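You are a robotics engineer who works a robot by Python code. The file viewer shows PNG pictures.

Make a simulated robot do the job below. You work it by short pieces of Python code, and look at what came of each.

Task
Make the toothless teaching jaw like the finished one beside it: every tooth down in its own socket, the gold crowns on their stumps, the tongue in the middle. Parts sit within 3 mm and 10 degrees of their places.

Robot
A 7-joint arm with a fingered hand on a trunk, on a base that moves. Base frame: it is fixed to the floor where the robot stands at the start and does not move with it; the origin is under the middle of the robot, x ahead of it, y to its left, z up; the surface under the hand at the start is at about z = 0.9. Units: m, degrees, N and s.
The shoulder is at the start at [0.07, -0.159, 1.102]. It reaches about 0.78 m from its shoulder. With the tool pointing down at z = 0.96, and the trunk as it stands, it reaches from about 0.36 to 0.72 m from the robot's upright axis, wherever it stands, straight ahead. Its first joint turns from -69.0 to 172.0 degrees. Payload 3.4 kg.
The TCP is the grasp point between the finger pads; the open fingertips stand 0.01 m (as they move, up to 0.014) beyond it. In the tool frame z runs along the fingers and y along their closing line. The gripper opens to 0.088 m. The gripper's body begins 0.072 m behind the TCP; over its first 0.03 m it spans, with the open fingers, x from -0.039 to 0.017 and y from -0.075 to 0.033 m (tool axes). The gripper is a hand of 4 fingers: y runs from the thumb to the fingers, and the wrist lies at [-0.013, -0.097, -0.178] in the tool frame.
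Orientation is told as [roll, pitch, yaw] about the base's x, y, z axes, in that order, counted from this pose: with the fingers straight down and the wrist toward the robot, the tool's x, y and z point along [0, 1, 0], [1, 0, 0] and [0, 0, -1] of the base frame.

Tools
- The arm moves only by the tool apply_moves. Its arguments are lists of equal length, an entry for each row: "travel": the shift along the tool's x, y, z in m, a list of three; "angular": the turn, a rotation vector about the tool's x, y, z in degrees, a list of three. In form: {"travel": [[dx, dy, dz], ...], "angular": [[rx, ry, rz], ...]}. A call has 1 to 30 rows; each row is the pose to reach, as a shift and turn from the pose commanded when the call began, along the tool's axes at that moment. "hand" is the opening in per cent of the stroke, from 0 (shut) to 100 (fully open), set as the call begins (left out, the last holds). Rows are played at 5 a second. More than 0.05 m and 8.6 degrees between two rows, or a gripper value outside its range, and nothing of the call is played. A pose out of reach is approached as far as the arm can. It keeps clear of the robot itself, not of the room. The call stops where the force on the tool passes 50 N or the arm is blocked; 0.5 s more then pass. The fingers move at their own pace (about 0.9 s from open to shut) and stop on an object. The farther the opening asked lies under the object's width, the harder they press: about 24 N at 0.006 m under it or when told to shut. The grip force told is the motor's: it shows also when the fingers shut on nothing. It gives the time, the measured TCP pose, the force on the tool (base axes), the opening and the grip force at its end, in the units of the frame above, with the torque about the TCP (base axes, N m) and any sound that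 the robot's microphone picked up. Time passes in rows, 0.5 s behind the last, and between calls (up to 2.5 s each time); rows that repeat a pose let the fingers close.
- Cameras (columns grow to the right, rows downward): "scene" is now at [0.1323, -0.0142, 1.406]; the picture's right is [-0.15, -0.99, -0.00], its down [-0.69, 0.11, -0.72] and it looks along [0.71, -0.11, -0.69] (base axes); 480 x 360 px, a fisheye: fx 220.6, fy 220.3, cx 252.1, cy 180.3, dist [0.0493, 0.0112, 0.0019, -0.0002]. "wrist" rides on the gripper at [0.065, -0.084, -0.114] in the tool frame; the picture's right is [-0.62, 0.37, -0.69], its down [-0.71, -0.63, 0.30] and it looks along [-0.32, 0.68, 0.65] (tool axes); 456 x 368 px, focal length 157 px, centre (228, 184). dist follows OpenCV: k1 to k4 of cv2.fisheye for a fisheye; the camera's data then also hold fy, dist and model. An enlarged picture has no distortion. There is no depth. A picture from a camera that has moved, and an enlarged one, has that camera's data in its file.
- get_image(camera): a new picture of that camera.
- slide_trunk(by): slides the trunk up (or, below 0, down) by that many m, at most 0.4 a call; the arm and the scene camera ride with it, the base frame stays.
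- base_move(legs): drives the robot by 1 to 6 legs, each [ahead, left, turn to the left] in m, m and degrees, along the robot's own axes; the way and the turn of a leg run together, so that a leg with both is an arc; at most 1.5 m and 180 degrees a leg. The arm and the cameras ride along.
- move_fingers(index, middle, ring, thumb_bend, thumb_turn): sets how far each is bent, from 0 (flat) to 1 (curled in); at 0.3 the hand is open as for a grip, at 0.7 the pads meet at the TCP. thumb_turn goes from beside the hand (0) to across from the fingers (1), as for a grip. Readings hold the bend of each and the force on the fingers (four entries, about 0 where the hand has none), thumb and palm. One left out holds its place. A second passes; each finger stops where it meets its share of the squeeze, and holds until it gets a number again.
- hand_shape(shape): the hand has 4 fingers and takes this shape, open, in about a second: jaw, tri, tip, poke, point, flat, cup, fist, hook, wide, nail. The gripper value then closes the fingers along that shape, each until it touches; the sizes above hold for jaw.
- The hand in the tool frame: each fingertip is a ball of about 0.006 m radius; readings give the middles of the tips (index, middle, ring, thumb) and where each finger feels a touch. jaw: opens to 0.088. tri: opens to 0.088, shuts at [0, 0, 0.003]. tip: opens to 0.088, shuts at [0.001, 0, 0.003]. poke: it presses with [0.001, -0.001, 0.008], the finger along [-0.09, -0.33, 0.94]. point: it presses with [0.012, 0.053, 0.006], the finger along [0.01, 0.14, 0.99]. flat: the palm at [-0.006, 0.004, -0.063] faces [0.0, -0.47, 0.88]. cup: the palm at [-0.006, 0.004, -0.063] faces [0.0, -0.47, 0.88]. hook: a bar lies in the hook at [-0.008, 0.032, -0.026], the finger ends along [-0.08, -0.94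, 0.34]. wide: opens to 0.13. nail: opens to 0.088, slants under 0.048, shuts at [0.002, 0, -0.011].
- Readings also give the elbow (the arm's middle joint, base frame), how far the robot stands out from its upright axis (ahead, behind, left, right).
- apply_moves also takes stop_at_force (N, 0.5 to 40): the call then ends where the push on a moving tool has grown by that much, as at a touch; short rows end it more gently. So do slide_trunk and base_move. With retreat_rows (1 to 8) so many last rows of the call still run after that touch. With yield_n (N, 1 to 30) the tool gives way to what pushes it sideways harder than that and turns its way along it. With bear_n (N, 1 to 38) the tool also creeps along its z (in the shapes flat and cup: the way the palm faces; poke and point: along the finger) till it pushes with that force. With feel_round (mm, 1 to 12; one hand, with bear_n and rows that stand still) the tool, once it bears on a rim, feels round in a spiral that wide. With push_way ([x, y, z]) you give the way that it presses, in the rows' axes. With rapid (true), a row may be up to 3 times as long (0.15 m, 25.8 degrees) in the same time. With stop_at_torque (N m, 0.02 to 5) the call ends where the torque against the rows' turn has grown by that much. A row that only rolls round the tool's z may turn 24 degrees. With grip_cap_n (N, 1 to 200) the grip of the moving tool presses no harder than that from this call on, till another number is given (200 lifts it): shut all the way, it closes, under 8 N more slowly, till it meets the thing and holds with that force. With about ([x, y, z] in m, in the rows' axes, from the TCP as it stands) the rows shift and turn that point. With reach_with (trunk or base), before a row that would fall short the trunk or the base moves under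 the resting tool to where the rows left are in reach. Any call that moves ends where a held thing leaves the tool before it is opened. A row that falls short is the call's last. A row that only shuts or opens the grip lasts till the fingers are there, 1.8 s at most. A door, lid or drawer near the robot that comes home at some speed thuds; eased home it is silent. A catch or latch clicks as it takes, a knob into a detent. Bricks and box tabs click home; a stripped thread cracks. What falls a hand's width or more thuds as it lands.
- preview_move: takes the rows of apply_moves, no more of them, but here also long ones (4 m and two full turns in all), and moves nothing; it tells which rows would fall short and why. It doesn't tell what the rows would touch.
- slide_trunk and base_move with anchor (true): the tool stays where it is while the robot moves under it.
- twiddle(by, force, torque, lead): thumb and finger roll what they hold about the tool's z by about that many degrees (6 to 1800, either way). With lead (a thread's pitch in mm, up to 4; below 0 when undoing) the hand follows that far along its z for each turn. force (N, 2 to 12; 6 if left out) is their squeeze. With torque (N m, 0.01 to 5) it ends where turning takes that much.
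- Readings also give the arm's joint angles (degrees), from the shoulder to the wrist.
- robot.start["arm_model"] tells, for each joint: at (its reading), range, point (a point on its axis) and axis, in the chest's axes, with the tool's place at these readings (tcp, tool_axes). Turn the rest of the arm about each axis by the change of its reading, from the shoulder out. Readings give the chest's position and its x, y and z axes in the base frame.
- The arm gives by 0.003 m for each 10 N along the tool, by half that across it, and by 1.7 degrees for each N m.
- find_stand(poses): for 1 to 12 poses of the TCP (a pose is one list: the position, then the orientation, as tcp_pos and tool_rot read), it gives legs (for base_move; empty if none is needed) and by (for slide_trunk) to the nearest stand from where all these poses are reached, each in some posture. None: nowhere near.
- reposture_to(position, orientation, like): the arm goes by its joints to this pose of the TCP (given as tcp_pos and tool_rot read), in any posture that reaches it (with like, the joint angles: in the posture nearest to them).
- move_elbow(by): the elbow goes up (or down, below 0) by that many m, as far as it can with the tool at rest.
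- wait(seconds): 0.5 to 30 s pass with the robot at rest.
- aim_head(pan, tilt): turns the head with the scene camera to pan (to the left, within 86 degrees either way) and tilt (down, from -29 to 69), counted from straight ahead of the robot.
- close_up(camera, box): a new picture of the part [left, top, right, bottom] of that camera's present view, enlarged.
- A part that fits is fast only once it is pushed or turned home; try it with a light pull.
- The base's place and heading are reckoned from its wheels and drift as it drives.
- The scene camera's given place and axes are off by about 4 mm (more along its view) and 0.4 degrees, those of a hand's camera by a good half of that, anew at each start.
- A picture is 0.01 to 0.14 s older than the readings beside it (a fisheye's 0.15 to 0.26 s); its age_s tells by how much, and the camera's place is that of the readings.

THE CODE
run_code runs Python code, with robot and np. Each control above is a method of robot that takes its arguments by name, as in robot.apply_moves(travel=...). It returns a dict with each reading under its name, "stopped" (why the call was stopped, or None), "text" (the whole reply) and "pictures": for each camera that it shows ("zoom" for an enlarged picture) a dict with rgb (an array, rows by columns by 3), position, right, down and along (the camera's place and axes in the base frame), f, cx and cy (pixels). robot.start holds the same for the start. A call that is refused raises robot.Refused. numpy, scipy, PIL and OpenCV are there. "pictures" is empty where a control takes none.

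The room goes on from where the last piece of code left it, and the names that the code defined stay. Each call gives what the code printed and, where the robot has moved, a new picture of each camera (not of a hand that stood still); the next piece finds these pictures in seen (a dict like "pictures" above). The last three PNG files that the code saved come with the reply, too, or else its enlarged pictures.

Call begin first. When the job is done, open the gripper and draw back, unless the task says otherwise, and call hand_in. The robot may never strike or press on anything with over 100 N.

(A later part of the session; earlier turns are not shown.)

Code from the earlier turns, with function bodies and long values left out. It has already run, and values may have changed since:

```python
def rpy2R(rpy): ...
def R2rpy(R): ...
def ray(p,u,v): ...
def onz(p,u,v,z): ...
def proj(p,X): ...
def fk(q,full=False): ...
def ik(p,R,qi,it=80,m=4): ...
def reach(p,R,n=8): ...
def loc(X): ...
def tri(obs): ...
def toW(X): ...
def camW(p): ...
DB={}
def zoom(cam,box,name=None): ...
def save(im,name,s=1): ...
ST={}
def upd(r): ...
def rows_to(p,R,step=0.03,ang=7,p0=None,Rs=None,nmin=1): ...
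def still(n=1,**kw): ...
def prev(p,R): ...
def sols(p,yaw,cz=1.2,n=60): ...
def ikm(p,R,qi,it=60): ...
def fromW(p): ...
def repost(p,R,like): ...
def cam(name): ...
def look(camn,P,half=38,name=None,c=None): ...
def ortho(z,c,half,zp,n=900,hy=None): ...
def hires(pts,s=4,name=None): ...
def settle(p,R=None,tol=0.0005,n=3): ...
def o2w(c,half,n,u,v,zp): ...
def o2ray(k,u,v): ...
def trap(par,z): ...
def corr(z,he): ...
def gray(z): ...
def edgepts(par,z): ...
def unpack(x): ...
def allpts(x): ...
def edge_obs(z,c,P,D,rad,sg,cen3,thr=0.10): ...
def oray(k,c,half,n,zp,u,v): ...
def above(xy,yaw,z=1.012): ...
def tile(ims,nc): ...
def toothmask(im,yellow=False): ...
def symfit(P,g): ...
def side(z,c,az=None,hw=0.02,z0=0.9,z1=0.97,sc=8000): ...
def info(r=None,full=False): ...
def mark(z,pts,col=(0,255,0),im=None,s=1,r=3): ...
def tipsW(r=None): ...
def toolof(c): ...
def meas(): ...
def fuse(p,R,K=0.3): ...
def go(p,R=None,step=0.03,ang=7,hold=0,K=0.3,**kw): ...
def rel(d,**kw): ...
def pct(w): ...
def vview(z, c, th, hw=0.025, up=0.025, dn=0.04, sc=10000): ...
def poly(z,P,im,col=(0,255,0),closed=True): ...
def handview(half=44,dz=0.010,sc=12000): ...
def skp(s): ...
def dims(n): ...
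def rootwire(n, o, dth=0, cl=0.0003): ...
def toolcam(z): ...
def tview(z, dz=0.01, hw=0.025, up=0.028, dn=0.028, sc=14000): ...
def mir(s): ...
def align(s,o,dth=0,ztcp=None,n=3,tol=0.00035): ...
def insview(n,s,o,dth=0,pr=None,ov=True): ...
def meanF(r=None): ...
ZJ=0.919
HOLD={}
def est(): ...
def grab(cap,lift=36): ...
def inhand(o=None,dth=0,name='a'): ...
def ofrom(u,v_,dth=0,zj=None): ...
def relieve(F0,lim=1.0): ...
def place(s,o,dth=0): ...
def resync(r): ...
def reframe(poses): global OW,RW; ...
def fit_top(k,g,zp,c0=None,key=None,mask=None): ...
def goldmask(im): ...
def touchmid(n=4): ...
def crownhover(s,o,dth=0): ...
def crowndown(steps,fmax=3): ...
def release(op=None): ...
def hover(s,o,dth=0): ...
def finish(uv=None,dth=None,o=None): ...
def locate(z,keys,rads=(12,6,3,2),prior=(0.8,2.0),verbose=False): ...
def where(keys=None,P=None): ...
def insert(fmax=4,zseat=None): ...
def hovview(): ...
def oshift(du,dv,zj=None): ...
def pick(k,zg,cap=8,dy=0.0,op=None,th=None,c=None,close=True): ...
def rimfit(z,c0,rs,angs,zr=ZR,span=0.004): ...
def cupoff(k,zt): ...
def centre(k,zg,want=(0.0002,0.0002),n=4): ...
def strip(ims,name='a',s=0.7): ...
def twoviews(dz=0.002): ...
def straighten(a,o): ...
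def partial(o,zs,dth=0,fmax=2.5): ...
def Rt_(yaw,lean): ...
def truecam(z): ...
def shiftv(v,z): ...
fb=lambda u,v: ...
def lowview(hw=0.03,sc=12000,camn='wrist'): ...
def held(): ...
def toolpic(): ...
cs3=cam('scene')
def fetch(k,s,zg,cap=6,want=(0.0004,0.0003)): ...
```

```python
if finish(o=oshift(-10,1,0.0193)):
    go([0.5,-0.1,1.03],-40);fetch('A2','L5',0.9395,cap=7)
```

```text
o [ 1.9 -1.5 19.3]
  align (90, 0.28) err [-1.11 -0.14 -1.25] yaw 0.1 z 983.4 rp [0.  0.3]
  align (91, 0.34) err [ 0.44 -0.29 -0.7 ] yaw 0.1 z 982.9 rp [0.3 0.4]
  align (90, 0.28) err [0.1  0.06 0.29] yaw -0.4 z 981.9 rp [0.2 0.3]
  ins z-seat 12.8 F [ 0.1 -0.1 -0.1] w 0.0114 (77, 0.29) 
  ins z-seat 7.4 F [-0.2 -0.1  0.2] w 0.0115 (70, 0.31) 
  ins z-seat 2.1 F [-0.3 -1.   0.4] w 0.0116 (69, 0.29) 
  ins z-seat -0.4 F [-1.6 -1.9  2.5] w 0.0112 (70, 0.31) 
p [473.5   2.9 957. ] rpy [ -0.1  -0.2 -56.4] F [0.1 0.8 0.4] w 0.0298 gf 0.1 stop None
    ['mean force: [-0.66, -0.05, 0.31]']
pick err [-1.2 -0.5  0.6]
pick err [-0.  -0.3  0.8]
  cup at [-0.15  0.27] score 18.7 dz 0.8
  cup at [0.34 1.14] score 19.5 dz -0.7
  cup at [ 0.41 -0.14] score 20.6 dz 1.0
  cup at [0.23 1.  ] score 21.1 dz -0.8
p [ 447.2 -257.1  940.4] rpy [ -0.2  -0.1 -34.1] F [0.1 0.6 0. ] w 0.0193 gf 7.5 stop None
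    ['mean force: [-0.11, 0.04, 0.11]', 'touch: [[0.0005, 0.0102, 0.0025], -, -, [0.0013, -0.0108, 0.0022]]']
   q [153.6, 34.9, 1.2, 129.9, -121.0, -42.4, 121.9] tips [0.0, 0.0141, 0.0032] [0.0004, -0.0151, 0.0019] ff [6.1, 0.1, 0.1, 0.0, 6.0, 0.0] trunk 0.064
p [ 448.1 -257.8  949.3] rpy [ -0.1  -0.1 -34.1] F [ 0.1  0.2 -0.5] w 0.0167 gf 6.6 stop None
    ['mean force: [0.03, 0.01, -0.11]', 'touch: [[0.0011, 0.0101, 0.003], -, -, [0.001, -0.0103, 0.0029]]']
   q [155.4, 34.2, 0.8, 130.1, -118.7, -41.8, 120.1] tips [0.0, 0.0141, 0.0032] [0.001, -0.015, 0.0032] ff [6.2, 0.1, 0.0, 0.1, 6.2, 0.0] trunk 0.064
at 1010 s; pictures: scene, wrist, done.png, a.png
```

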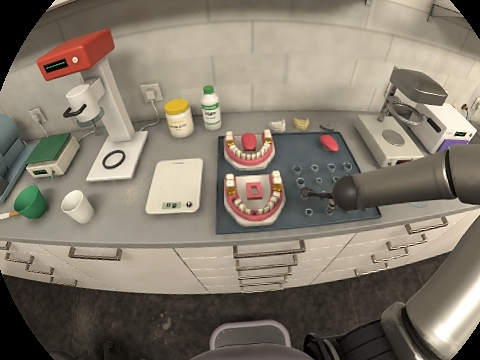

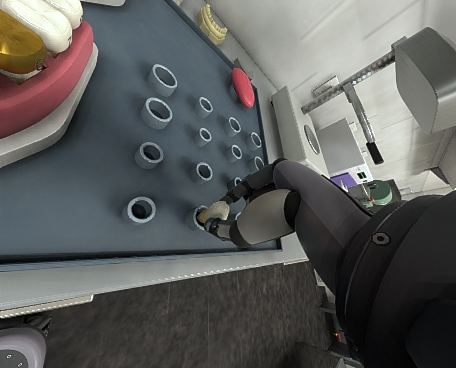

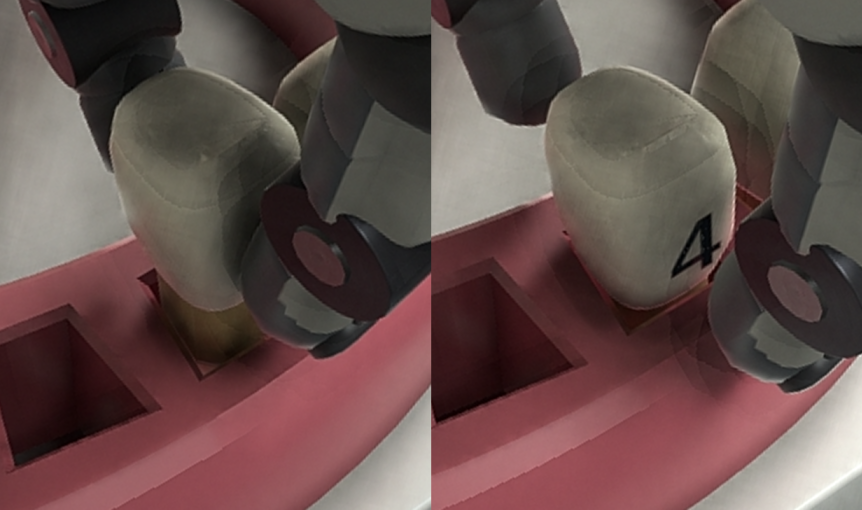

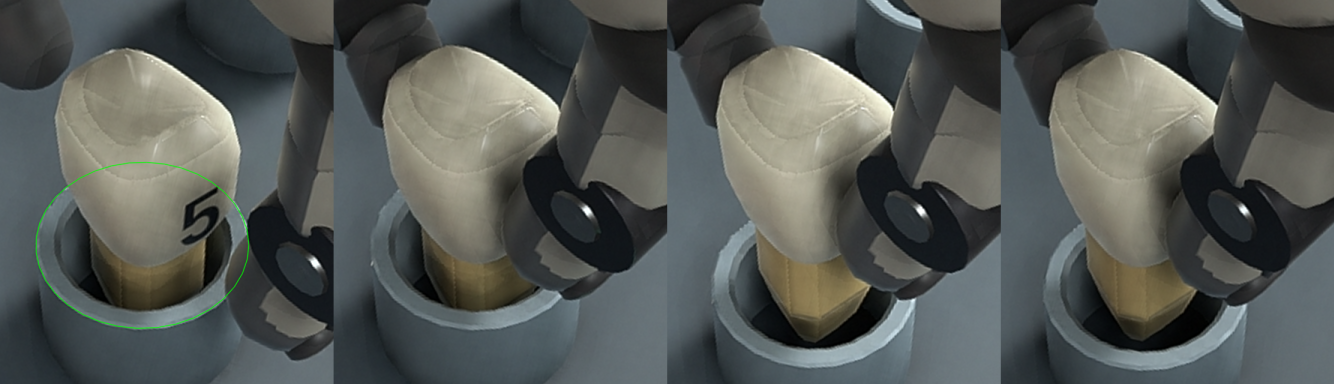

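```python
rel([0,0,50],step=0.008);hover('L5',[0.001,0.0,HOLD['zg']-ZJ-0.0006],0);save(HOLD['ims'][0],'a');info()
```

```text
align (69, 0.21) err [-0.52  2.53 -0.06] yaw -0.3 z 1012.1 rp [-0.2  0.3]
  align (70, 0.24) err [ 0.53 -0.04 -0.56] yaw -0.2 z 1012.6 rp [0.1 0.6]
  align (63, 0.27) err [-0.84 -0.26  0.44] yaw -0.2 z 984.2 rp [0.1 0.7]
  align (62, 0.35) err [0.36 0.01 0.28] yaw 0.3 z 984.4 rp [0.2 0.6]
model corners [[281.0, 575.0], [424.0, 485.0], [288.0, 390.0], [199.0, 443.0]] tip [291. 594.]
p [490.8  12.9 983.7] rpy [  0.    0.2 -67.4] F [ 0.3  0.4 -0.7] w 0.0155 gf 6.9 stop None
    ['touch: [[-0.0001, 0.0118, 0.0039], -, -, [-0.0003, -0.0091, 0.0034]]']
at 1020 s; pictures: scene, wrist, a.png
```

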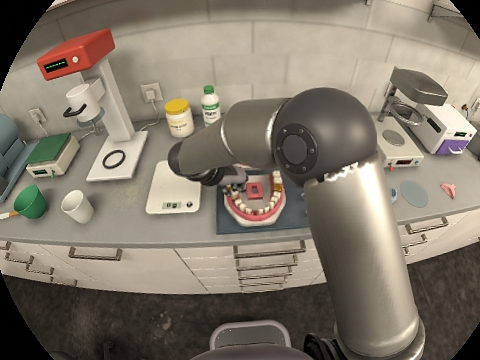

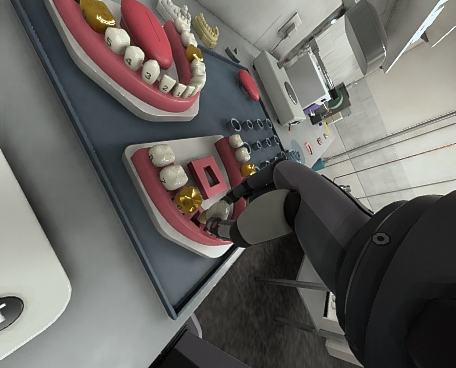

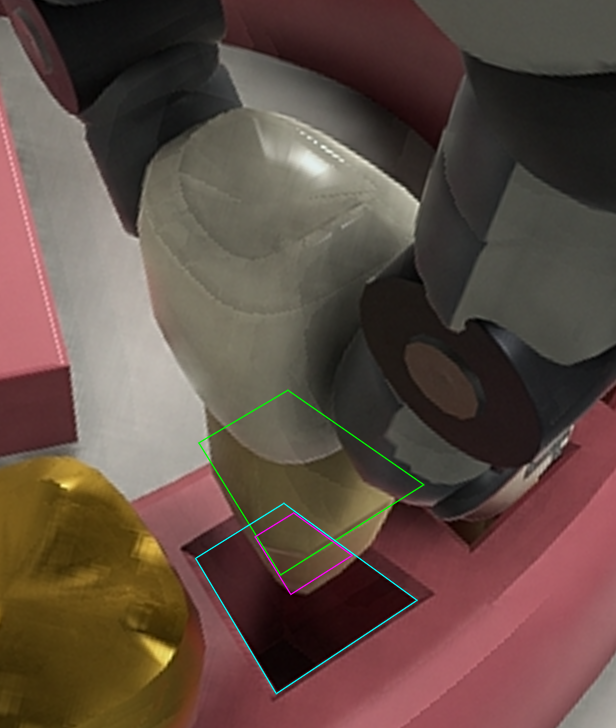

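```python
ok=finish(o=oshift(7,-4,0.0202))
if ok:
    go([0.5,-0.05,1.05],-30);go([0.48,-0.15,1.08],30);go([0.40,-0.15,1.08],90);go([0.30,-0.08,1.08],130,hold=2);info(full=True)
    B0=toW(ST['r']['chest position'])*[1,1,0];z=look('wrist',B0+[-0.0265,0.0227,0.22],38,'onbase2');print(B0,z['position']);save(z['rgb'],'b',2)
```

```text
o [ 0.6 -0.4 20.2]
  align (64, 0.35) err [ 0.86 -0.18 -1.29] yaw 0.3 z 984.4 rp [0.2 0.6]
  align (63, 0.36) err [ 0.4   0.14 -0.54] yaw 0.2 z 983.6 rp [0.2 0.5]
  ins z-seat 13.5 F [-0.2 -0.1 -0.3] w 0.0155 (47, 0.26) 
  ins z-seat 7.9 F [ 0.1 -0.1  0.2] w 0.0155 (45, 0.23) 
  ins z-seat 2.7 F [ 0.2 -0.7 -0.1] w 0.0154 (46, 0.32) 
  ins z-seat 0.6 F [-0.2 -1.5  0.1] w 0.0148 (48, 0.4) 
  ins z-seat -0.9 F [ 0.3 -1.2  0.7] w 0.0161 (48, 0.56) 
  ins z-seat -4.6 F [ 0.6 -1.1  3.3] w 0.0168 (45, 0.45) 
p [490.1  12.8 955.9] rpy [  0.    0.2 -67.4] F [-1.  -1.   0.2] w 0.0278 gf 0.1 stop None
    ['mean force: [-0.04, -0.23, 0.6]']
p [ 301.3  -81.2 1081.8] rpy [ -0.1   0.  130. ] F [-0.9 -0.7 -0.1] w 0.0278 gf 0.1 stop None
    ['mean force: [-0.62, 0.42, 0.09]']
   q [139.6, 58.7, 56.1, 124.5, -28.5, -75.8, -78.5] tips [-0.0002, 0.0199, 0.0038] [0.0006, -0.0195, 0.0017] ff [0.0, 0.0, 0.0, 0.0, 0.0, 0.0] trunk 0.064
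[0.0021 0.0049 0.    ] [ 0.3041 -0.1864  1.1954]
at 1044 s; pictures: scene, wrist, done.png, b.png
```

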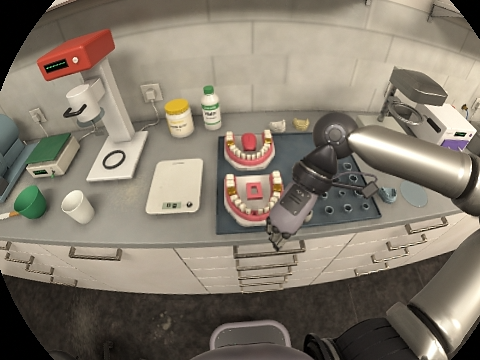

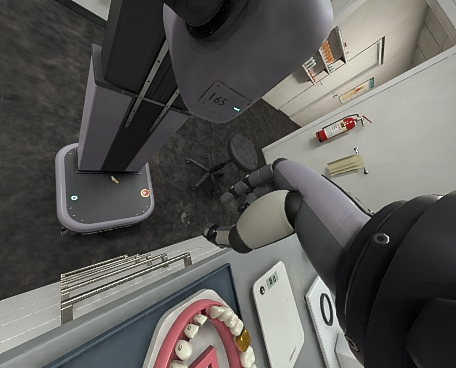

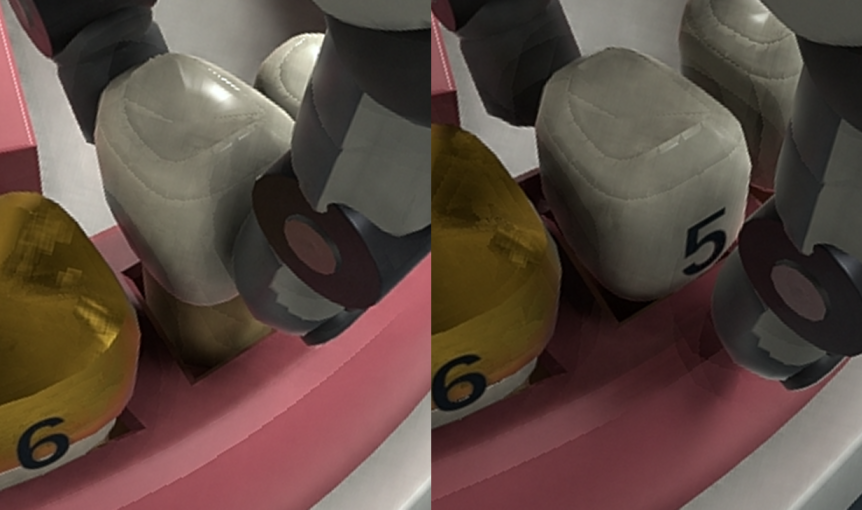

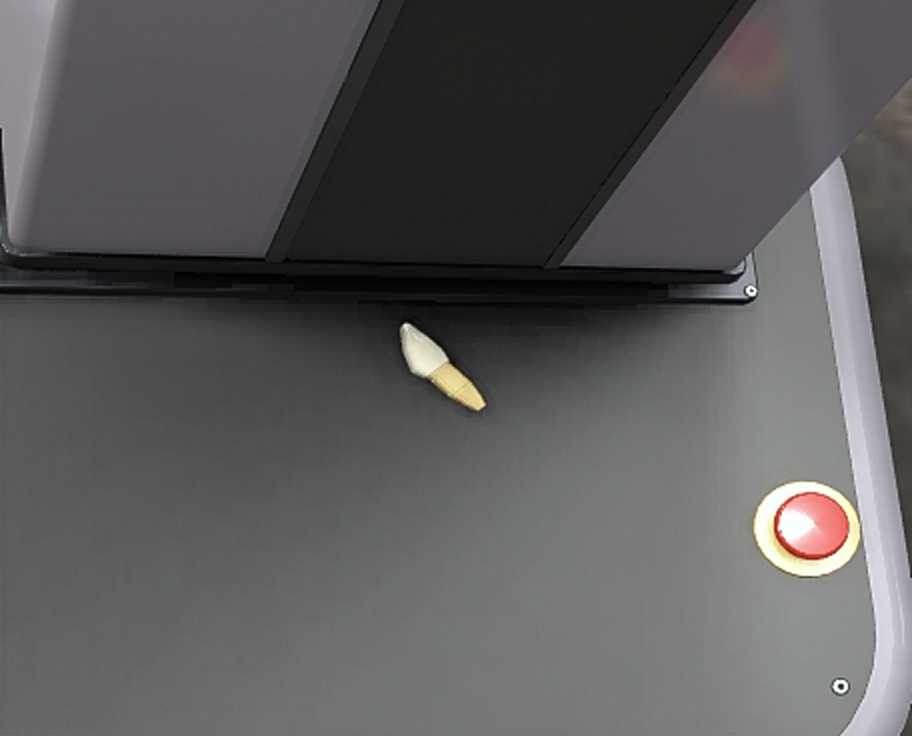

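```python
print('table leg',onz(cs3,348,155,0.0),onz(cs3,400,80,0.85))
r=robot.base_move(legs=[[-0.25,0.08,0]]);resync(r);B0=toW(r['chest position'])*[1,1,0];print(B0,r['stopped'])
go(B0+[0.33,-0.08,0.95],110,hold=1);print(ST['r']['stands out'])
resync(robot.slide_trunk(by=-0.38));info(full=True);print(toW(ST['r']['chest position'])-B0)
go(B0+[0.28,-0.05,0.45],130,hold=2);info(full=True)
z=look('wrist',B0+[-0.0265,0.0227,0.22],45,'onbase3');save(z['rgb'],'b',2)
```

```text
table leg [-0.5347 -0.9351  0.    ] [-0.4571 -0.8543  0.85  ]
[-0.2459  0.0811  0.    ] None
[0.429, 0.253, 0.266, 0.465]
p [ 83.2   2.8 571.5] rpy [ -0.1  -0.2 110.1] F [ 0.9 -0.1 -0.2] w 0.0278 gf 0.0 stop None
   q [127.5, 59.5, 42.5, 127.4, -45.5, -49.4, -71.2] tips [-0.0002, 0.0199, 0.0038] [0.0006, -0.0195, 0.0017] ff [0.1, 0.1, 0.0, 0.0, 0.0, 0.0] trunk 0.444
[-0.0028  0.0021  0.7756]
p [ 33.2  29.6 449.2] rpy [ -0.1   0.3 129.9] F [ 0.3 -0.5  0. ] w 0.0278 gf 0.0 stop None
    ['mean force: [0.16, 0.24, -0.3]']
   q [106.1, 43.9, 40.1, 124.0, -53.8, -37.1, -86.3] tips [-0.0002, 0.0199, 0.0038] [0.0006, -0.0195, 0.0017] ff [0.0, 0.0, 0.1, 0.0, 0.0, 0.1] trunk 0.444
at 1054 s; pictures: scene, wrist, b.png
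```

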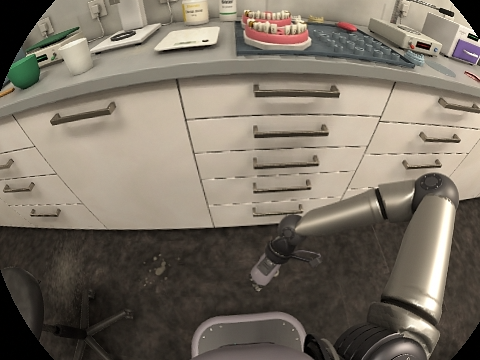

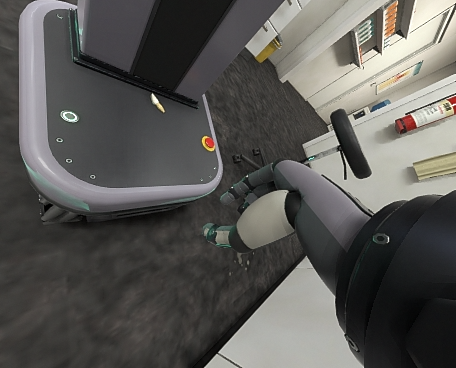

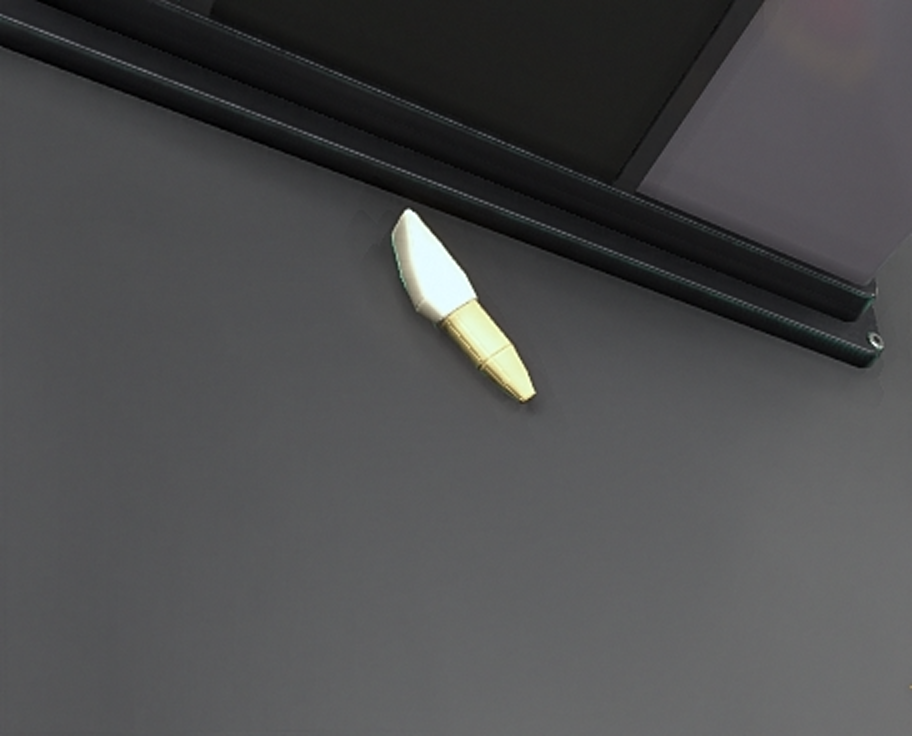

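```python
Ba=np.array([0.0021,0.0049,0]);z2=truecam(DB['onbase2']);z2['position']=z2['position']-Ba;z3=truecam(DB['onbase3']);z3['position']=z3['position']-B0
for n,a,b in[('tip',(482,407),(528,397)),('incisal',(405,324),(409,211)),('screw',(751,291),(875,341))]:
    X,e=tri([(z2,a[0]/2,a[1]/2),(z3,b[0]/2,b[1]/2)]);print(n,X,e)
    if n=='tip': tip=X
    if n=='incisal': inc=X
zt=tip[2];print([onz(z3,u/2,v/2,zt).round(4) for u,v in[(528,397),(458,310),(403,222),(400,198)]],'column foot',onz(z3,630/2,188/2,zt+0.015))
save(ortho(z3,(tip+inc)/2,0.05,zt,500),'a')
neck=B0+onz(z3,229,155,zt)
for yaw,lean,zz in[(130,0,0.03),(130,0,0.004),(130,-25,0.03),(130,-25,0.004),(130,-25,0.06)]:
    print(yaw,lean,zz,prev(neck+[0,0,zz],Rt_(yaw,lean)).split('\nfingertips')[0])
```

```text
tip [0.0016 0.0247 0.2464] [array([ 0.1, -0. ]), array([-0.1, -0. ])]
incisal [-0.0339 -0.0016  0.2544] [array([0.3, 0. ]), array([-0.3, -0.2])]
screw [-0.0543  0.1388  0.2515] [array([-0.2, -0.3]), array([0.3, 0.4])]
[array([0.0016, 0.0247, 0.2464]), array([-0.0176,  0.0106,  0.2464]), array([-0.0381,  0.0007,  0.2464]), array([-0.0451,  0.0009,  0.2464])] column foot [-0.0618  0.0557  0.2614]
130 0 0.03 every row is in reach
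130 0 0.004 would fall short: row 8 (row 8: the arm would meet the robot's body; short by 0.016 m and 0.0 degrees; no clear posture reaches the last pose from here; it does with the base 0.212 m ahead and 0.212 to the left; with reach_with the robot looks for a place from which the rows are in reach)
130 -25 0.03 every row is in reach
130 -25 0.004 would fall short: row 8 (row 8: the arm would meet the robot's body; short by 0.016 m and 1.0 degrees; no clear posture reaches the last pose from here; it does with the base 0.212 m ahead and 0.212 to the left; with reach_with the robot looks for a place from which the rows are in reach)
130 -25 0.06 every row is in reach
at 1054 s; pictures: scene, wrist, a.png
```

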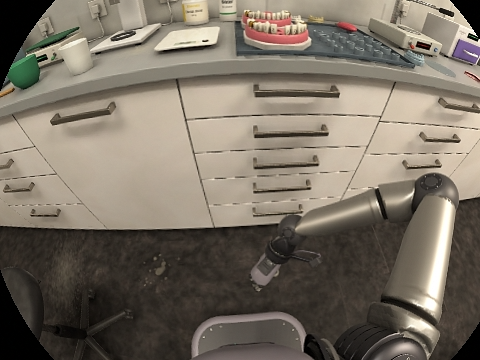

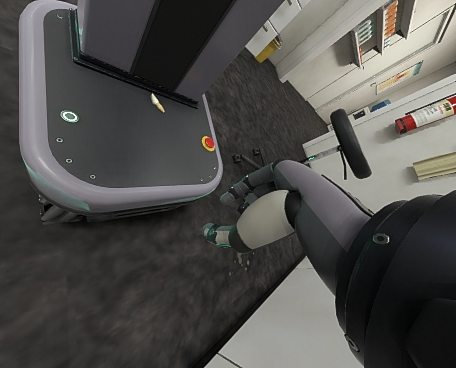

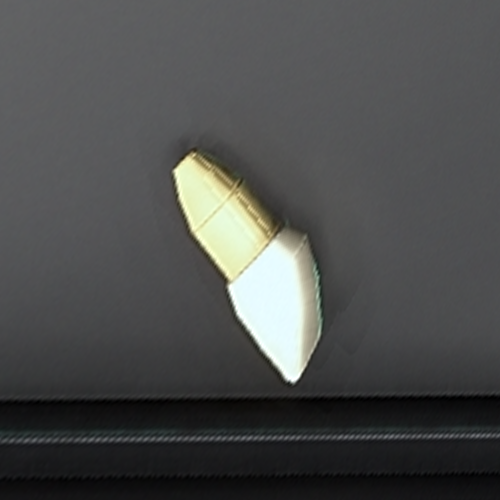

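```python
neck=B0+np.array([-0.0165,0.0105,0.2475])
go(B0+[0.12,0.0,0.34],128,hold=1);go(neck+[0.02,0,0.06],126,step=0.02,hold=2,stop_at_force=4);info(full=True);print(toW(ST['r']['elbow'])-B0,ST['r']['stands out'])
z=look('wrist',neck,45,'onbase4');zt_=truecam(z);save(ortho(zt_,neck,0.04,0.2475,500),'a')
def lowest(R,p):
    t=prev([p[0],p[1],0.235],R);import re
    m=re.findall(r'short by ([0-9.]+) m',t);return t.split('\n')[0][:110],m
print('tip',prev([neck[0],neck[1],0.252],126).split('\n')[0][:120])
for w in(100,0.1):
    still(4,hand=max(w,8),grip_cap_n=2);print('tip',w,ST['r']['fingertips'][0],prev([neck[0],neck[1],0.252],126).split('\n')[0][:120])
```

```text
p [-243.4   91.2  306. ] rpy [  0.3   0.3 125.7] F [-0.1 -0.4  0. ] w 0.0278 gf 0.1 stop None
    ['mean force: [0.07, -0.22, -0.11]']
   q [69.0, -10.9, 15.8, 128.9, -19.4, 43.8, -105.6] tips [-0.0002, 0.0199, 0.0038] [0.0006, -0.0195, 0.0017] ff [0.1, 0.0, 0.0, 0.0, 0.0, 0.0] trunk 0.448
[ 0.3141 -0.0915  0.644 ] [0.38, 0.253, 0.266, 0.261]
tip would fall short: row 2 (row 2: the arm would meet the robot's body; short by 0.007 m and 0.0 degrees; no clear posture 
tip 100 [-0.0006, 0.0466, 0.0025] would fall short: row 2 (row 2: the arm would meet the robot's body; short by 0.005 m and 0.0 degrees; no clear posture 
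tip 0.1 [0.0011, 0.009, 0.0041] would fall short: row 2 (row 2: the arm would meet the robot's body; short by 0.007 m and 0.0 degrees; no clear posture
at 1066 s; pictures: scene, wrist, a.png
```

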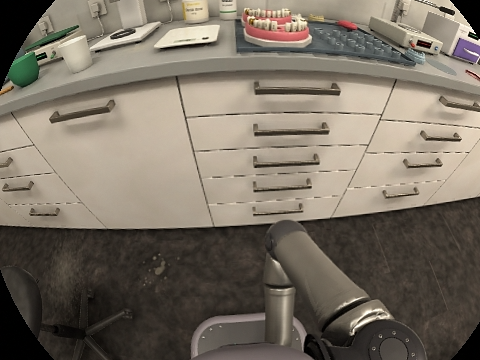

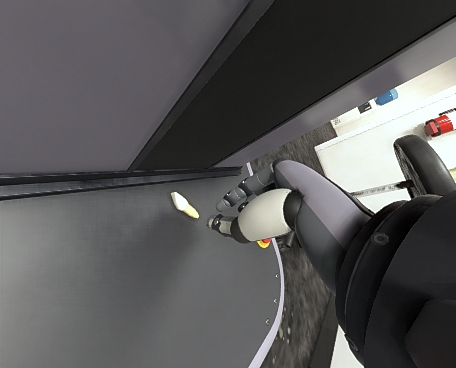

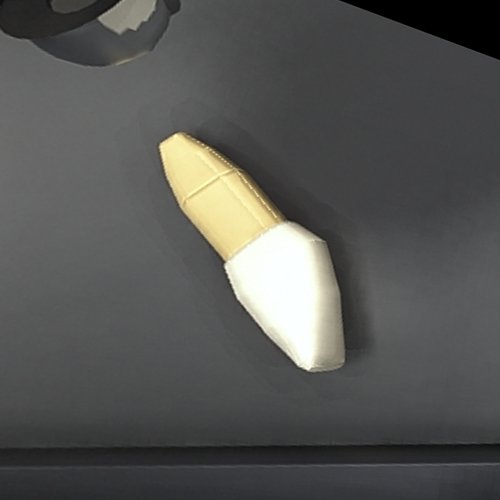

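```python
still(3,hand=pct(0.03));go(B0+[0.10,0.0,0.33],115,step=0.02,hold=1)
for b in(0.0,0.1,0.2,0.3,0.45,0.55,0.62):
    r=upd(robot.move_fingers(index=b,thumb_bend=b));print(b,r['fingertips'][0],r['fingertips'][3],r['bend'],r['shape'])
    if b in(0.1,0.2):
        for yaw,lean in[(126,0),(110,-15),(100,-20),(90,-25)]:
            print('   ',yaw,lean,prev([neck[0],neck[1],0.2525],Rt_(yaw,lean)).split('\n')[0][:125])
```

```text
0.0 [0.0018, 0.0278, 0.0043] [-0.0025, -0.0353, 0.0026] [0.5, 0.93, 0.95, 0.43, 1.0] fingers
0.1 [0.006, 0.0356, 0.0044] [-0.0035, -0.0489, 0.0014] [0.42, 0.93, 0.95, 0.38, 1.0] fingers
    126 0 would fall short: row 3 (row 3: the arm would meet the robot's body; short by 0.012 m and 1.0 degrees; no clear posture reach
    110 -15 would fall short: row 3 (row 3: the arm would meet the robot's body; short by 0.01 m and 1.0 degrees; no clear posture reache
    100 -20 would fall short: row 4 (row 4: the arm would meet the robot's body; short by 0.01 m and 2.0 degrees; no clear posture reache
    90 -25 would fall short: row 5 (row 5: the arm would meet the robot's body; short by 0.012 m and 3.0 degrees; no clear posture reach
0.2 [0.0048, 0.0447, 0.0035] [-0.0048, -0.0552, -0.0012] [0.35, 0.93, 0.95, 0.2, 1.0] fingers
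    126 0 would fall short: row 3 (row 3: the arm would meet the robot's body; short by 0.01 m and 1.0 degrees; no clear posture reache
    110 -15 would fall short: row 3 (row 3: the arm would meet the robot's body; short by 0.007 m and 1.0 degrees; no clear posture reach
    100 -20 would fall short: row 4 (row 4: the arm would meet the robot's body; short by 0.009 m and 2.0 degrees; no clear posture reach
    90 -25 would fall short: row 5 (row 5: the arm would meet the robot's body; short by 0.011 m and 3.0 degrees; no clear posture reach
0.3 [0.0052, 0.0415, 0.0029] [-0.0068, -0.0496, 0.0009] [0.38, 0.93, 0.95, 0.36, 1.0] fingers
0.45 [0.0043, 0.0349, 0.0026] [-0.0035, -0.0386, 0.0017] [0.44, 0.93, 0.95, 0.39, 1.0] fingers
0.55 [0.0057, 0.0306, 0.0027] [-0.0008, -0.0269, 0.0017] [0.48, 0.93, 0.95, 0.51, 1.0] fingers
0.62 [0.0068, 0.028, 0.0032] [0.0012, -0.0158, 0.0012] [0.51, 0.93, 0.95, 0.61, 1.0] fingers
at 1080 s; pictures: scene, wrist
```

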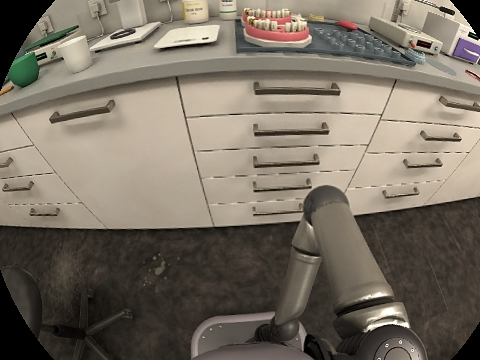

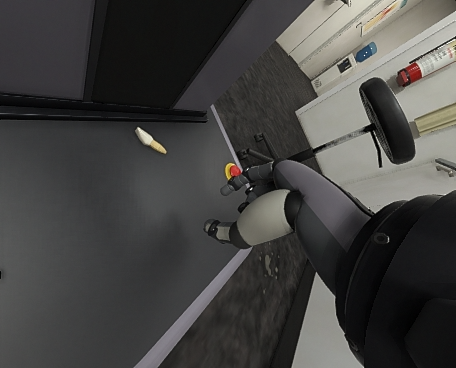

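```python
still(2,hand=50,grip_cap_n=30);upd(robot.hand_shape(shape='tip'));still(5,hand=pct(0.028));info(full=True)
go(neck+[0.03,0,0.05],126,step=0.02,hold=1);go(neck+[0,0,0.026],126,step=0.008,hold=3,stop_at_force=3);info(full=True)
for zz in(0.258,0.255,0.252,0.249):
    t,a=rows_to([neck[0],neck[1],zz],rpy2R([0,0,126]),0.001,8,nmin=20);t=t[:30]+[t[-1]]*(30-len(t));a=a[:30]+[a[-1]]*(30-len(a))
    print(zz,robot.preview_move(travel=t,angular=a)['text'].split('\n')[0][:200])
v=lowview();save(v['rgb'],'a')
```

```text
p [-145.8   80.   329.7] rpy [  0.2   0.1 114.9] F [-0.9  0.6  0.8] w 0.0272 gf 0.1 stop None
    ['mean force: [0.02, 0.13, 0.1]']
   q [84.2, 4.9, 17.9, 132.6, -27.5, 32.9, -96.9] tips [0.0001, 0.0199, 0.0028] [-0.0002, -0.0207, 0.0026] ff [0.1, 0.0, 0.0, 0.1, 0.0, 0.1] trunk 0.448
p [-261.    92.5  274.3] rpy [  0.1   0.1 126. ] F [-0.9  0.1  0.1] w 0.0272 gf 0.2 stop None
    ['mean force: [-0.19, 0.19, -0.08]']
   q [61.0, -11.1, 13.2, 120.8, -21.7, 43.4, -105.7] tips [0.0001, 0.0199, 0.0028] [-0.0002, -0.0207, 0.0026] ff [0.0, 0.0, 0.1, 0.0, 0.0, 0.1] trunk 0.448
0.258 every row is in reach
0.255 would fall short: row 19, 20, 21, 22, 23, 24, 25, 26, 27, 28, 29, 30 (row 19: the arm would meet the robot's body; short by 0.004 m and 0.0 degrees; no clear posture reaches the last pose from here; i
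0.252 would fall short: row 19, 20, 21, 22, 23, 24, 25, 26, 27, 28, 29, 30 (row 19: the arm would meet the robot's body; short by 0.004 m and 0.0 degrees; no clear posture reaches the last pose from here; i
0.249 would fall short: row 19, 20, 21, 22, 23, 24, 25, 26, 27, 28, 29, 30 (row 19: the arm would meet the robot's body; short by 0.004 m and 0.0 degrees; no clear posture reaches the last pose from here; i
at 1088 s; pictures: scene, wrist, a.png
```

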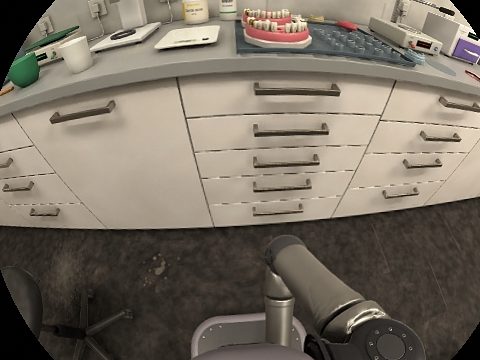

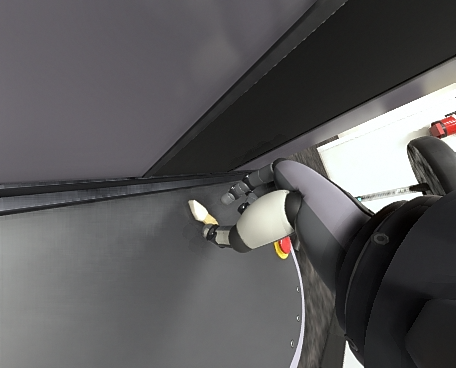

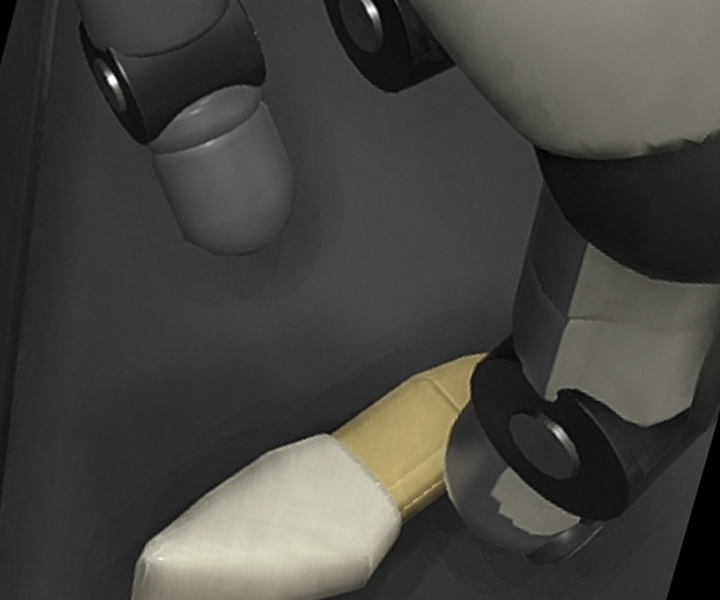

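```python
go(neck+[0.03,0,0.05],126,step=0.02);go(B0+[0.07,0.0,0.30],115,step=0.02,hold=1)
def prevslow(p,R):
    if np.ndim(R)==0: R=rpy2R([0,0,R])
    p=np.array(p);t1,a1=rows_to(p+[0,0,0.025],R,0.02,5,nmin=8);n=30-len(t1)
    t2=[(ST['R'].T@(p+[0,0,0.025*max(0,1-(i+1)/(n-4))]-ST['p'])).tolist() for i in range(n)]
    return robot.preview_move(travel=t1+t2,angular=a1+[a1[-1]]*n)['text'].split('\n')[0][:150]
for b in(0.0,0.1,0.17):
    for i in range(2): r=upd(robot.move_fingers(index=b,thumb_bend=b))
    print(b,r['fingertips'][0],r['fingertips'][3],r['bend'])
    for yaw,lean in[(126,0),(112,-12),(100,-20)]:
        print('   ',yaw,lean,prevslow([neck[0],neck[1],0.2535],Rt_(yaw,lean)))
    print('    mid deck',prevslow(B0+[0.07,0,0.2535],115))
```

```text
0.0 [0.01, 0.079, -0.0172] [-0.0055, -0.0665, -0.0074] [0.0, 0.93, 0.95, 0.0, 0.99]
    126 0 would fall short: row 7, 8, 9, 10, 11, 12, 13, 14, 15, 16, 17, 18, 19, 20, 21, 22, 23, 24, 25, 26, 27, 28, 29, 30 (row 7: the arm would meet the robot
    112 -12 would fall short: row 12, 13, 14, 20, 21, 22, 26, 27, 28, 29, 30 (row 12: the arm would meet the robot's body; short by 0.004 m and 0.0 degrees; no cl
    100 -20 every row is in reach
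    mid deck every row is in reach
0.1 [0.0086, 0.0713, -0.0105] [-0.0065, -0.0626, -0.005] [0.1, 0.93, 0.95, 0.09, 0.99]
    126 0 would fall short: row 7, 8, 9, 10, 11, 12, 13, 14, 15, 16, 17, 18, 19, 20, 21, 22, 23, 24, 25, 26, 27, 28, 29, 30 (row 7: the arm would meet the robot
    112 -12 every row is in reach
    100 -20 every row is in reach
    mid deck every row is in reach
0.17 [0.0067, 0.0658, -0.0061] [-0.006, -0.0592, -0.0032] [0.17, 0.93, 0.95, 0.1, 0.99]
    126 0 would fall short: row 8, 9, 10, 11, 12, 13, 14, 15, 16, 17, 18, 19, 20, 21, 22, 23, 24, 25, 26, 27, 28, 29, 30 (row 8: the arm would meet the robot's 
    112 -12 every row is in reach
    100 -20 every row is in reach
    mid deck every row is in reach
at 1097 s; pictures: scene, wrist
```

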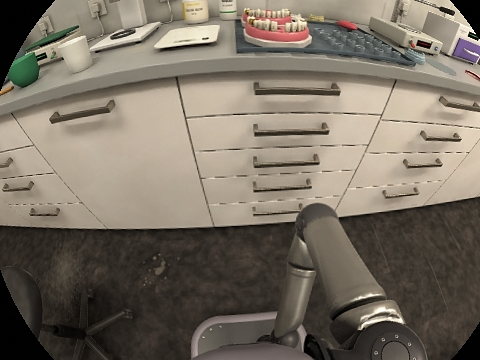

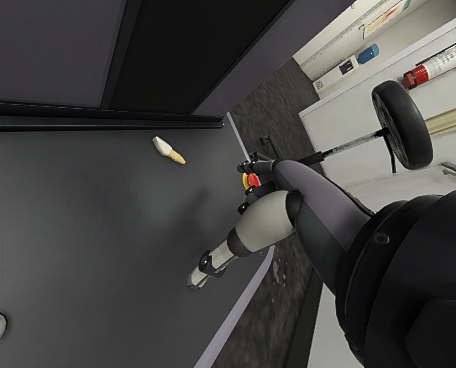

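```python
import inspect
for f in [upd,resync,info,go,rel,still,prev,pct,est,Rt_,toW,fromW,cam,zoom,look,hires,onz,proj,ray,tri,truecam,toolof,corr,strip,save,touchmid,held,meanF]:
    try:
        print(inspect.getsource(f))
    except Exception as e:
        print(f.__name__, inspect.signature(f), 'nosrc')
info(True)
```

```text
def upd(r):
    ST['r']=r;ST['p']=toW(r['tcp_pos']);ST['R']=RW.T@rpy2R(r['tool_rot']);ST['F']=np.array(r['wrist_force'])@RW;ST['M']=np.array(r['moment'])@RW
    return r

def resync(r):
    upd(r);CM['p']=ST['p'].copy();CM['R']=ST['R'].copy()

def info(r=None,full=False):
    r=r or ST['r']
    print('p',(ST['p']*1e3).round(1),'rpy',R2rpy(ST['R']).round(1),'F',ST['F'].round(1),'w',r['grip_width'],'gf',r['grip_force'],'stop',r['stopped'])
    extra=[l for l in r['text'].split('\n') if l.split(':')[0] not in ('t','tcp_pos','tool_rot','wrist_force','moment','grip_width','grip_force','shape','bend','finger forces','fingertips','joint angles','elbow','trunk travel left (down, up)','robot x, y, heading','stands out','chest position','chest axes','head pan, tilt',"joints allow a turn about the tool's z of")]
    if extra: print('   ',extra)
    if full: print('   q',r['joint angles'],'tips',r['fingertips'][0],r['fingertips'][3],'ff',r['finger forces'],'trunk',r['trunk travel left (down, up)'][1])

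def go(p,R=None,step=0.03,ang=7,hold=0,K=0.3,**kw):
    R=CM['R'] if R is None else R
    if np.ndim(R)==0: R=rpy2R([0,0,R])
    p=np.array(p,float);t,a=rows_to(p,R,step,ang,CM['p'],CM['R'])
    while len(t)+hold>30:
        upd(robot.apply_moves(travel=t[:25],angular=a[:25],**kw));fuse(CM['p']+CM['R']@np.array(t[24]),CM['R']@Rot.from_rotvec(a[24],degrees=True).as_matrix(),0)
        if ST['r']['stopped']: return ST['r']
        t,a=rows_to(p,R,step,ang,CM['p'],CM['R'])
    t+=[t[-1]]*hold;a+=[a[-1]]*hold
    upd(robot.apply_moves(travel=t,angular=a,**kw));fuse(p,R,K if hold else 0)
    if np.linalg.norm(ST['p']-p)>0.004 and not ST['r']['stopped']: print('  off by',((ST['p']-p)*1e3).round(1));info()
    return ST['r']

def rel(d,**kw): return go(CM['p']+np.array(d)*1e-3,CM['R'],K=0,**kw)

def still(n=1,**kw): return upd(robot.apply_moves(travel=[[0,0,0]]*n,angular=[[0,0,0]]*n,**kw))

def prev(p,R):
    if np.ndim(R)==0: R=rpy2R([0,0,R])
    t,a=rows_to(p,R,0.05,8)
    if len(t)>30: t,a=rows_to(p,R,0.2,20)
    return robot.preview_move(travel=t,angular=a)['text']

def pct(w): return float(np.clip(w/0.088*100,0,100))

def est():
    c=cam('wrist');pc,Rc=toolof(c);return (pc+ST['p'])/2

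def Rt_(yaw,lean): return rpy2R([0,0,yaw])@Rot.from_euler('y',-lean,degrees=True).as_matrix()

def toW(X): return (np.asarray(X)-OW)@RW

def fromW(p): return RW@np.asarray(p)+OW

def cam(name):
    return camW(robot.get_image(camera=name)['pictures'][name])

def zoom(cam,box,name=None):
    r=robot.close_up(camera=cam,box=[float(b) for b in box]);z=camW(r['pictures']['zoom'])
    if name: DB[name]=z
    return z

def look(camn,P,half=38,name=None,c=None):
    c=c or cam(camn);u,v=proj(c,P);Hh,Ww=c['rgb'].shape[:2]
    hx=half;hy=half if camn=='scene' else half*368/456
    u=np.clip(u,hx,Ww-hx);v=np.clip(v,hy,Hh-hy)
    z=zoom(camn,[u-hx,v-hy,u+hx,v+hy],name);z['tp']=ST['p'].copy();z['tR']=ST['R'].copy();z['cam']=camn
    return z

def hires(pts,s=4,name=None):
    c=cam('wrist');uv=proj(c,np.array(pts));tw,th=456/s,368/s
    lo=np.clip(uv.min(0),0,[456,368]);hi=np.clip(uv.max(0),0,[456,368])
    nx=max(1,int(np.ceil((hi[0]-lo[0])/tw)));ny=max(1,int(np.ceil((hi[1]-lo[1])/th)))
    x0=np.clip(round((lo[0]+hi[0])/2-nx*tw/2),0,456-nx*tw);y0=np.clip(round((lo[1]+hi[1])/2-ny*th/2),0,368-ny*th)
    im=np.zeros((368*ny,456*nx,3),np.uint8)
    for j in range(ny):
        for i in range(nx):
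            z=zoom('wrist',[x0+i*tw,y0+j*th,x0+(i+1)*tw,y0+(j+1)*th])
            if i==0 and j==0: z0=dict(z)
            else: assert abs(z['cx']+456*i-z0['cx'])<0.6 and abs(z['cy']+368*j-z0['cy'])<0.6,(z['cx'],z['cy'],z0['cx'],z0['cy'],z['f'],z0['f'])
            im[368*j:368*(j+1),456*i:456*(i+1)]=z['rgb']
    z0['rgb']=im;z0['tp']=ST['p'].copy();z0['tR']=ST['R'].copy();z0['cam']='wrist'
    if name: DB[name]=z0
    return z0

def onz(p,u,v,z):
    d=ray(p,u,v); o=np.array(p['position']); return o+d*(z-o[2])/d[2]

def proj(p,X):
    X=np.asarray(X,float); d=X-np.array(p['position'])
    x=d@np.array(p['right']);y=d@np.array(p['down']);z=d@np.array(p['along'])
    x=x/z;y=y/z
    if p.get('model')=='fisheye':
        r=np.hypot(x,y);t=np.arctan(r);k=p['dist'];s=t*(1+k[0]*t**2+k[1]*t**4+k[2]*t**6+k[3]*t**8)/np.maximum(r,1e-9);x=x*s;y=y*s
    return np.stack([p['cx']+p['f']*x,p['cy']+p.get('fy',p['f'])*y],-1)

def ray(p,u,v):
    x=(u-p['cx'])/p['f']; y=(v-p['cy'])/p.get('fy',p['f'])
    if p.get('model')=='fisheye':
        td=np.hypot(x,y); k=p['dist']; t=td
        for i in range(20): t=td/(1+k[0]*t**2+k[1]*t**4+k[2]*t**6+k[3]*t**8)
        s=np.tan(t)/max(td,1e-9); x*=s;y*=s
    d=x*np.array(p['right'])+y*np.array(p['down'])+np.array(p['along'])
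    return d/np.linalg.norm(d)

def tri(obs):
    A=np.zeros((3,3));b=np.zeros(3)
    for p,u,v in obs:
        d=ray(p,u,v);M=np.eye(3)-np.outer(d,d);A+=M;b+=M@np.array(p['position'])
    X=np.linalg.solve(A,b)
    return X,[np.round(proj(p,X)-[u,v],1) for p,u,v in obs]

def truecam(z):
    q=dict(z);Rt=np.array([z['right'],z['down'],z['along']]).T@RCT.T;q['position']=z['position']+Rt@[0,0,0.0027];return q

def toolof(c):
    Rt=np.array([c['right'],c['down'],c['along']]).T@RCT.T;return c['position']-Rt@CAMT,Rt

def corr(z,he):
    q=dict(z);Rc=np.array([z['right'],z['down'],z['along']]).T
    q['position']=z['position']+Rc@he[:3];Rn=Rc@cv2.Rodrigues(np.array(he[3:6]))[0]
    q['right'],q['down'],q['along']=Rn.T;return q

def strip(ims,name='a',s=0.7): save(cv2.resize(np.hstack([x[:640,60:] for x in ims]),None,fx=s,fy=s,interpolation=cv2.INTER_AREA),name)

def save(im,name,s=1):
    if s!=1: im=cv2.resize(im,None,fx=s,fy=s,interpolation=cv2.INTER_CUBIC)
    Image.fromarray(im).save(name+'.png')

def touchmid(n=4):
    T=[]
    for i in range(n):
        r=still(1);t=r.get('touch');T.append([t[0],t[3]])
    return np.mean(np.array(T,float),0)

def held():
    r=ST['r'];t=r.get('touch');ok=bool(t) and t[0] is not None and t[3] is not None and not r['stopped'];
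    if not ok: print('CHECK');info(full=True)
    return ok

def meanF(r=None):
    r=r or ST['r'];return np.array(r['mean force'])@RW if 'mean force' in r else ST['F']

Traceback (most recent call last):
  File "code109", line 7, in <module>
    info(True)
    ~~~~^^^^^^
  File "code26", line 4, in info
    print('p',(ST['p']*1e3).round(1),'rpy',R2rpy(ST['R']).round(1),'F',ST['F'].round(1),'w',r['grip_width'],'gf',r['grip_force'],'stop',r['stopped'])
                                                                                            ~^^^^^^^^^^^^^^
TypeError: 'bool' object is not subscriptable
at 1097 s; pictures: none, as the robot has not moved
```

```python
info(full=True);print(ST['r']['text'])
c=cam('scene');w=cam('wrist');save(c['rgb'],'a',2);save(w['rgb'],'b',2)
```

```text
p [-175.2   80.3  300.6] rpy [  0.1  -0.1 115.2] F [ 0.2 -0.   0.6] w 0.1095 gf 0.0 stop None
    ['mean force: [-0.18, 0.19, -0.03]']
   q [75.2, 2.6, 16.3, 127.7, -28.3, 37.4, -98.5] tips [0.0067, 0.0658, -0.0061] [-0.006, -0.0592, -0.0032] ff [0.0, 0.1, 0.0, 0.0, 0.0, 0.0] trunk 0.448
t: 1097.0
tcp_pos: [0.131, 0.4971, 0.3006]
tool_rot: [0.1, -0.1, 89.7]
wrist_force: [0.2, -0.1, 0.6]
mean force: [-0.18, 0.19, -0.03]
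moment: [0.02, -0.01, 0.0]
grip_width: 0.1095
grip_force: 0.0
shape: fingers
bend: [0.17, 0.93, 0.95, 0.1, 0.99]
finger forces: [0.0, 0.1, 0.0, 0.0, 0.0, 0.0]
fingertips: [[0.0067, 0.0658, -0.0061], [-0.0071, -0.0029, -0.0397], [-0.0213, -0.0063, -0.0473], [-0.006, -0.0592, -0.0032]]
joint angles: [75.2, 2.6, 16.3, 127.7, -28.3, 37.4, -98.5]
elbow: [0.2988, 0.244, 0.6709]
trunk travel left (down, up): [-0.392, 0.448]
robot x, y, heading: [0.0643, 0.5304, -24.9]
stands out: [0.402, 0.253, 0.266, 0.261]
chest position: [0.0686, 0.5315, 0.7689]
chest axes: [[0.9064, -0.4225, -0.0002], [0.4225, 0.9064, 0.0007], [-0.0001, -0.0007, 1.0]]
head pan, tilt: [-5.1, 50.0]
at 1097 s; pictures: a.png, b.png
```

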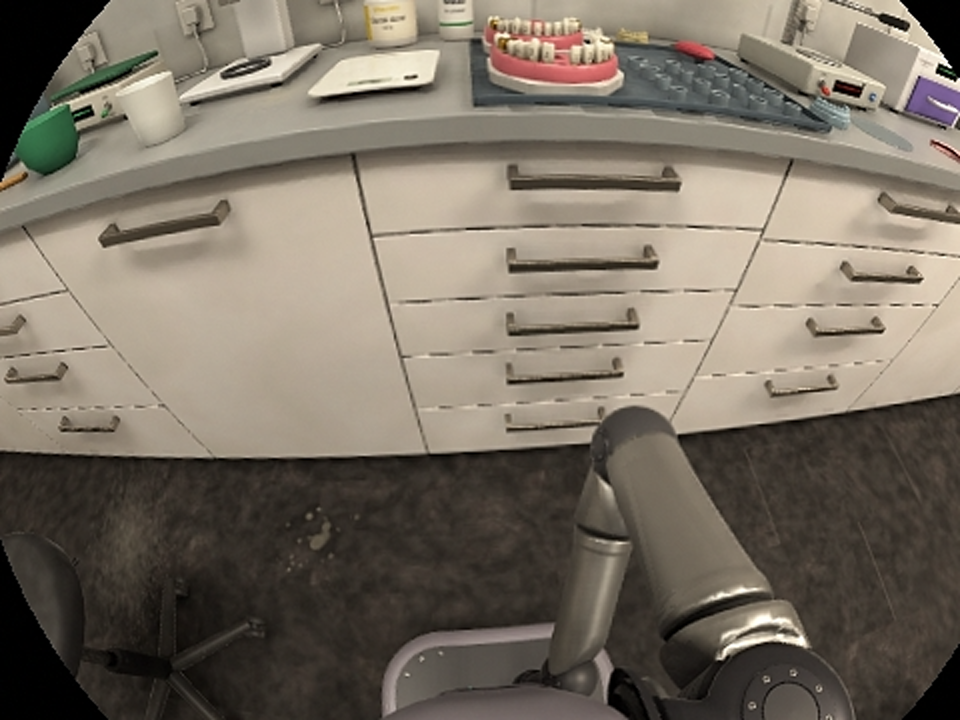

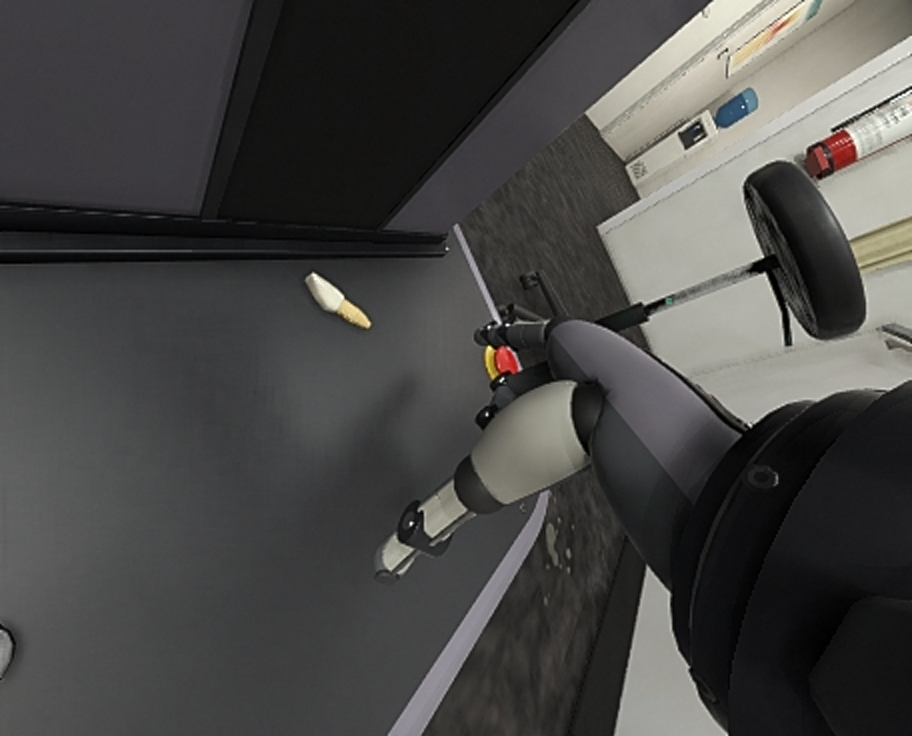

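```python
q0=list(ST['r']['joint angles'])
def st(tag=''):
    r=ST['r'];print(tag,'t',r['t'],'rel',((ST['p']-B0)*1e3).round(0),'rpy',R2rpy(ST['R']).round(0),'elb',((toW(r['elbow'])-B0)*1e3).round(0),'out',r['stands out'][0],'q',np.round(r['joint angles']).astype(int).tolist(),'ch',r['chest position'][2],r['stopped'])
st()
print(prev(B0+[0.2,-0.02,0.36],115)[:300])
print(prev(B0+[0.33,-0.05,0.66],115)[:300])
```

```text
t 1097.0 rel [ 71.  -1. 301.] rpy [  0.  -0. 115.] elb [ 331. -157.  671.] out 0.402 q [75, 3, 16, 128, -28, 37, -98] ch 0.7689 None
every row is in reach
fingertips at the last pose, as now bent (base frame): [[0.233, 0.49, 0.366], [0.246, 0.422, 0.4], [0.26, 0.419, 0.407], [0.244, 0.366, 0.363]]
would fall short: row 3, 4, 5, 6, 7, 8, 9 (row 3: joint 4 at its end (1 is at the shoulder); short by 0.011 m and 0.0 degrees; another posture of the arm reaches the last pose; with reach_with the robot looks for a place from which the rows are in reach)
fingertips at the last pose, as now bent (bas
at 1097 s; pictures: scene, wrist
```

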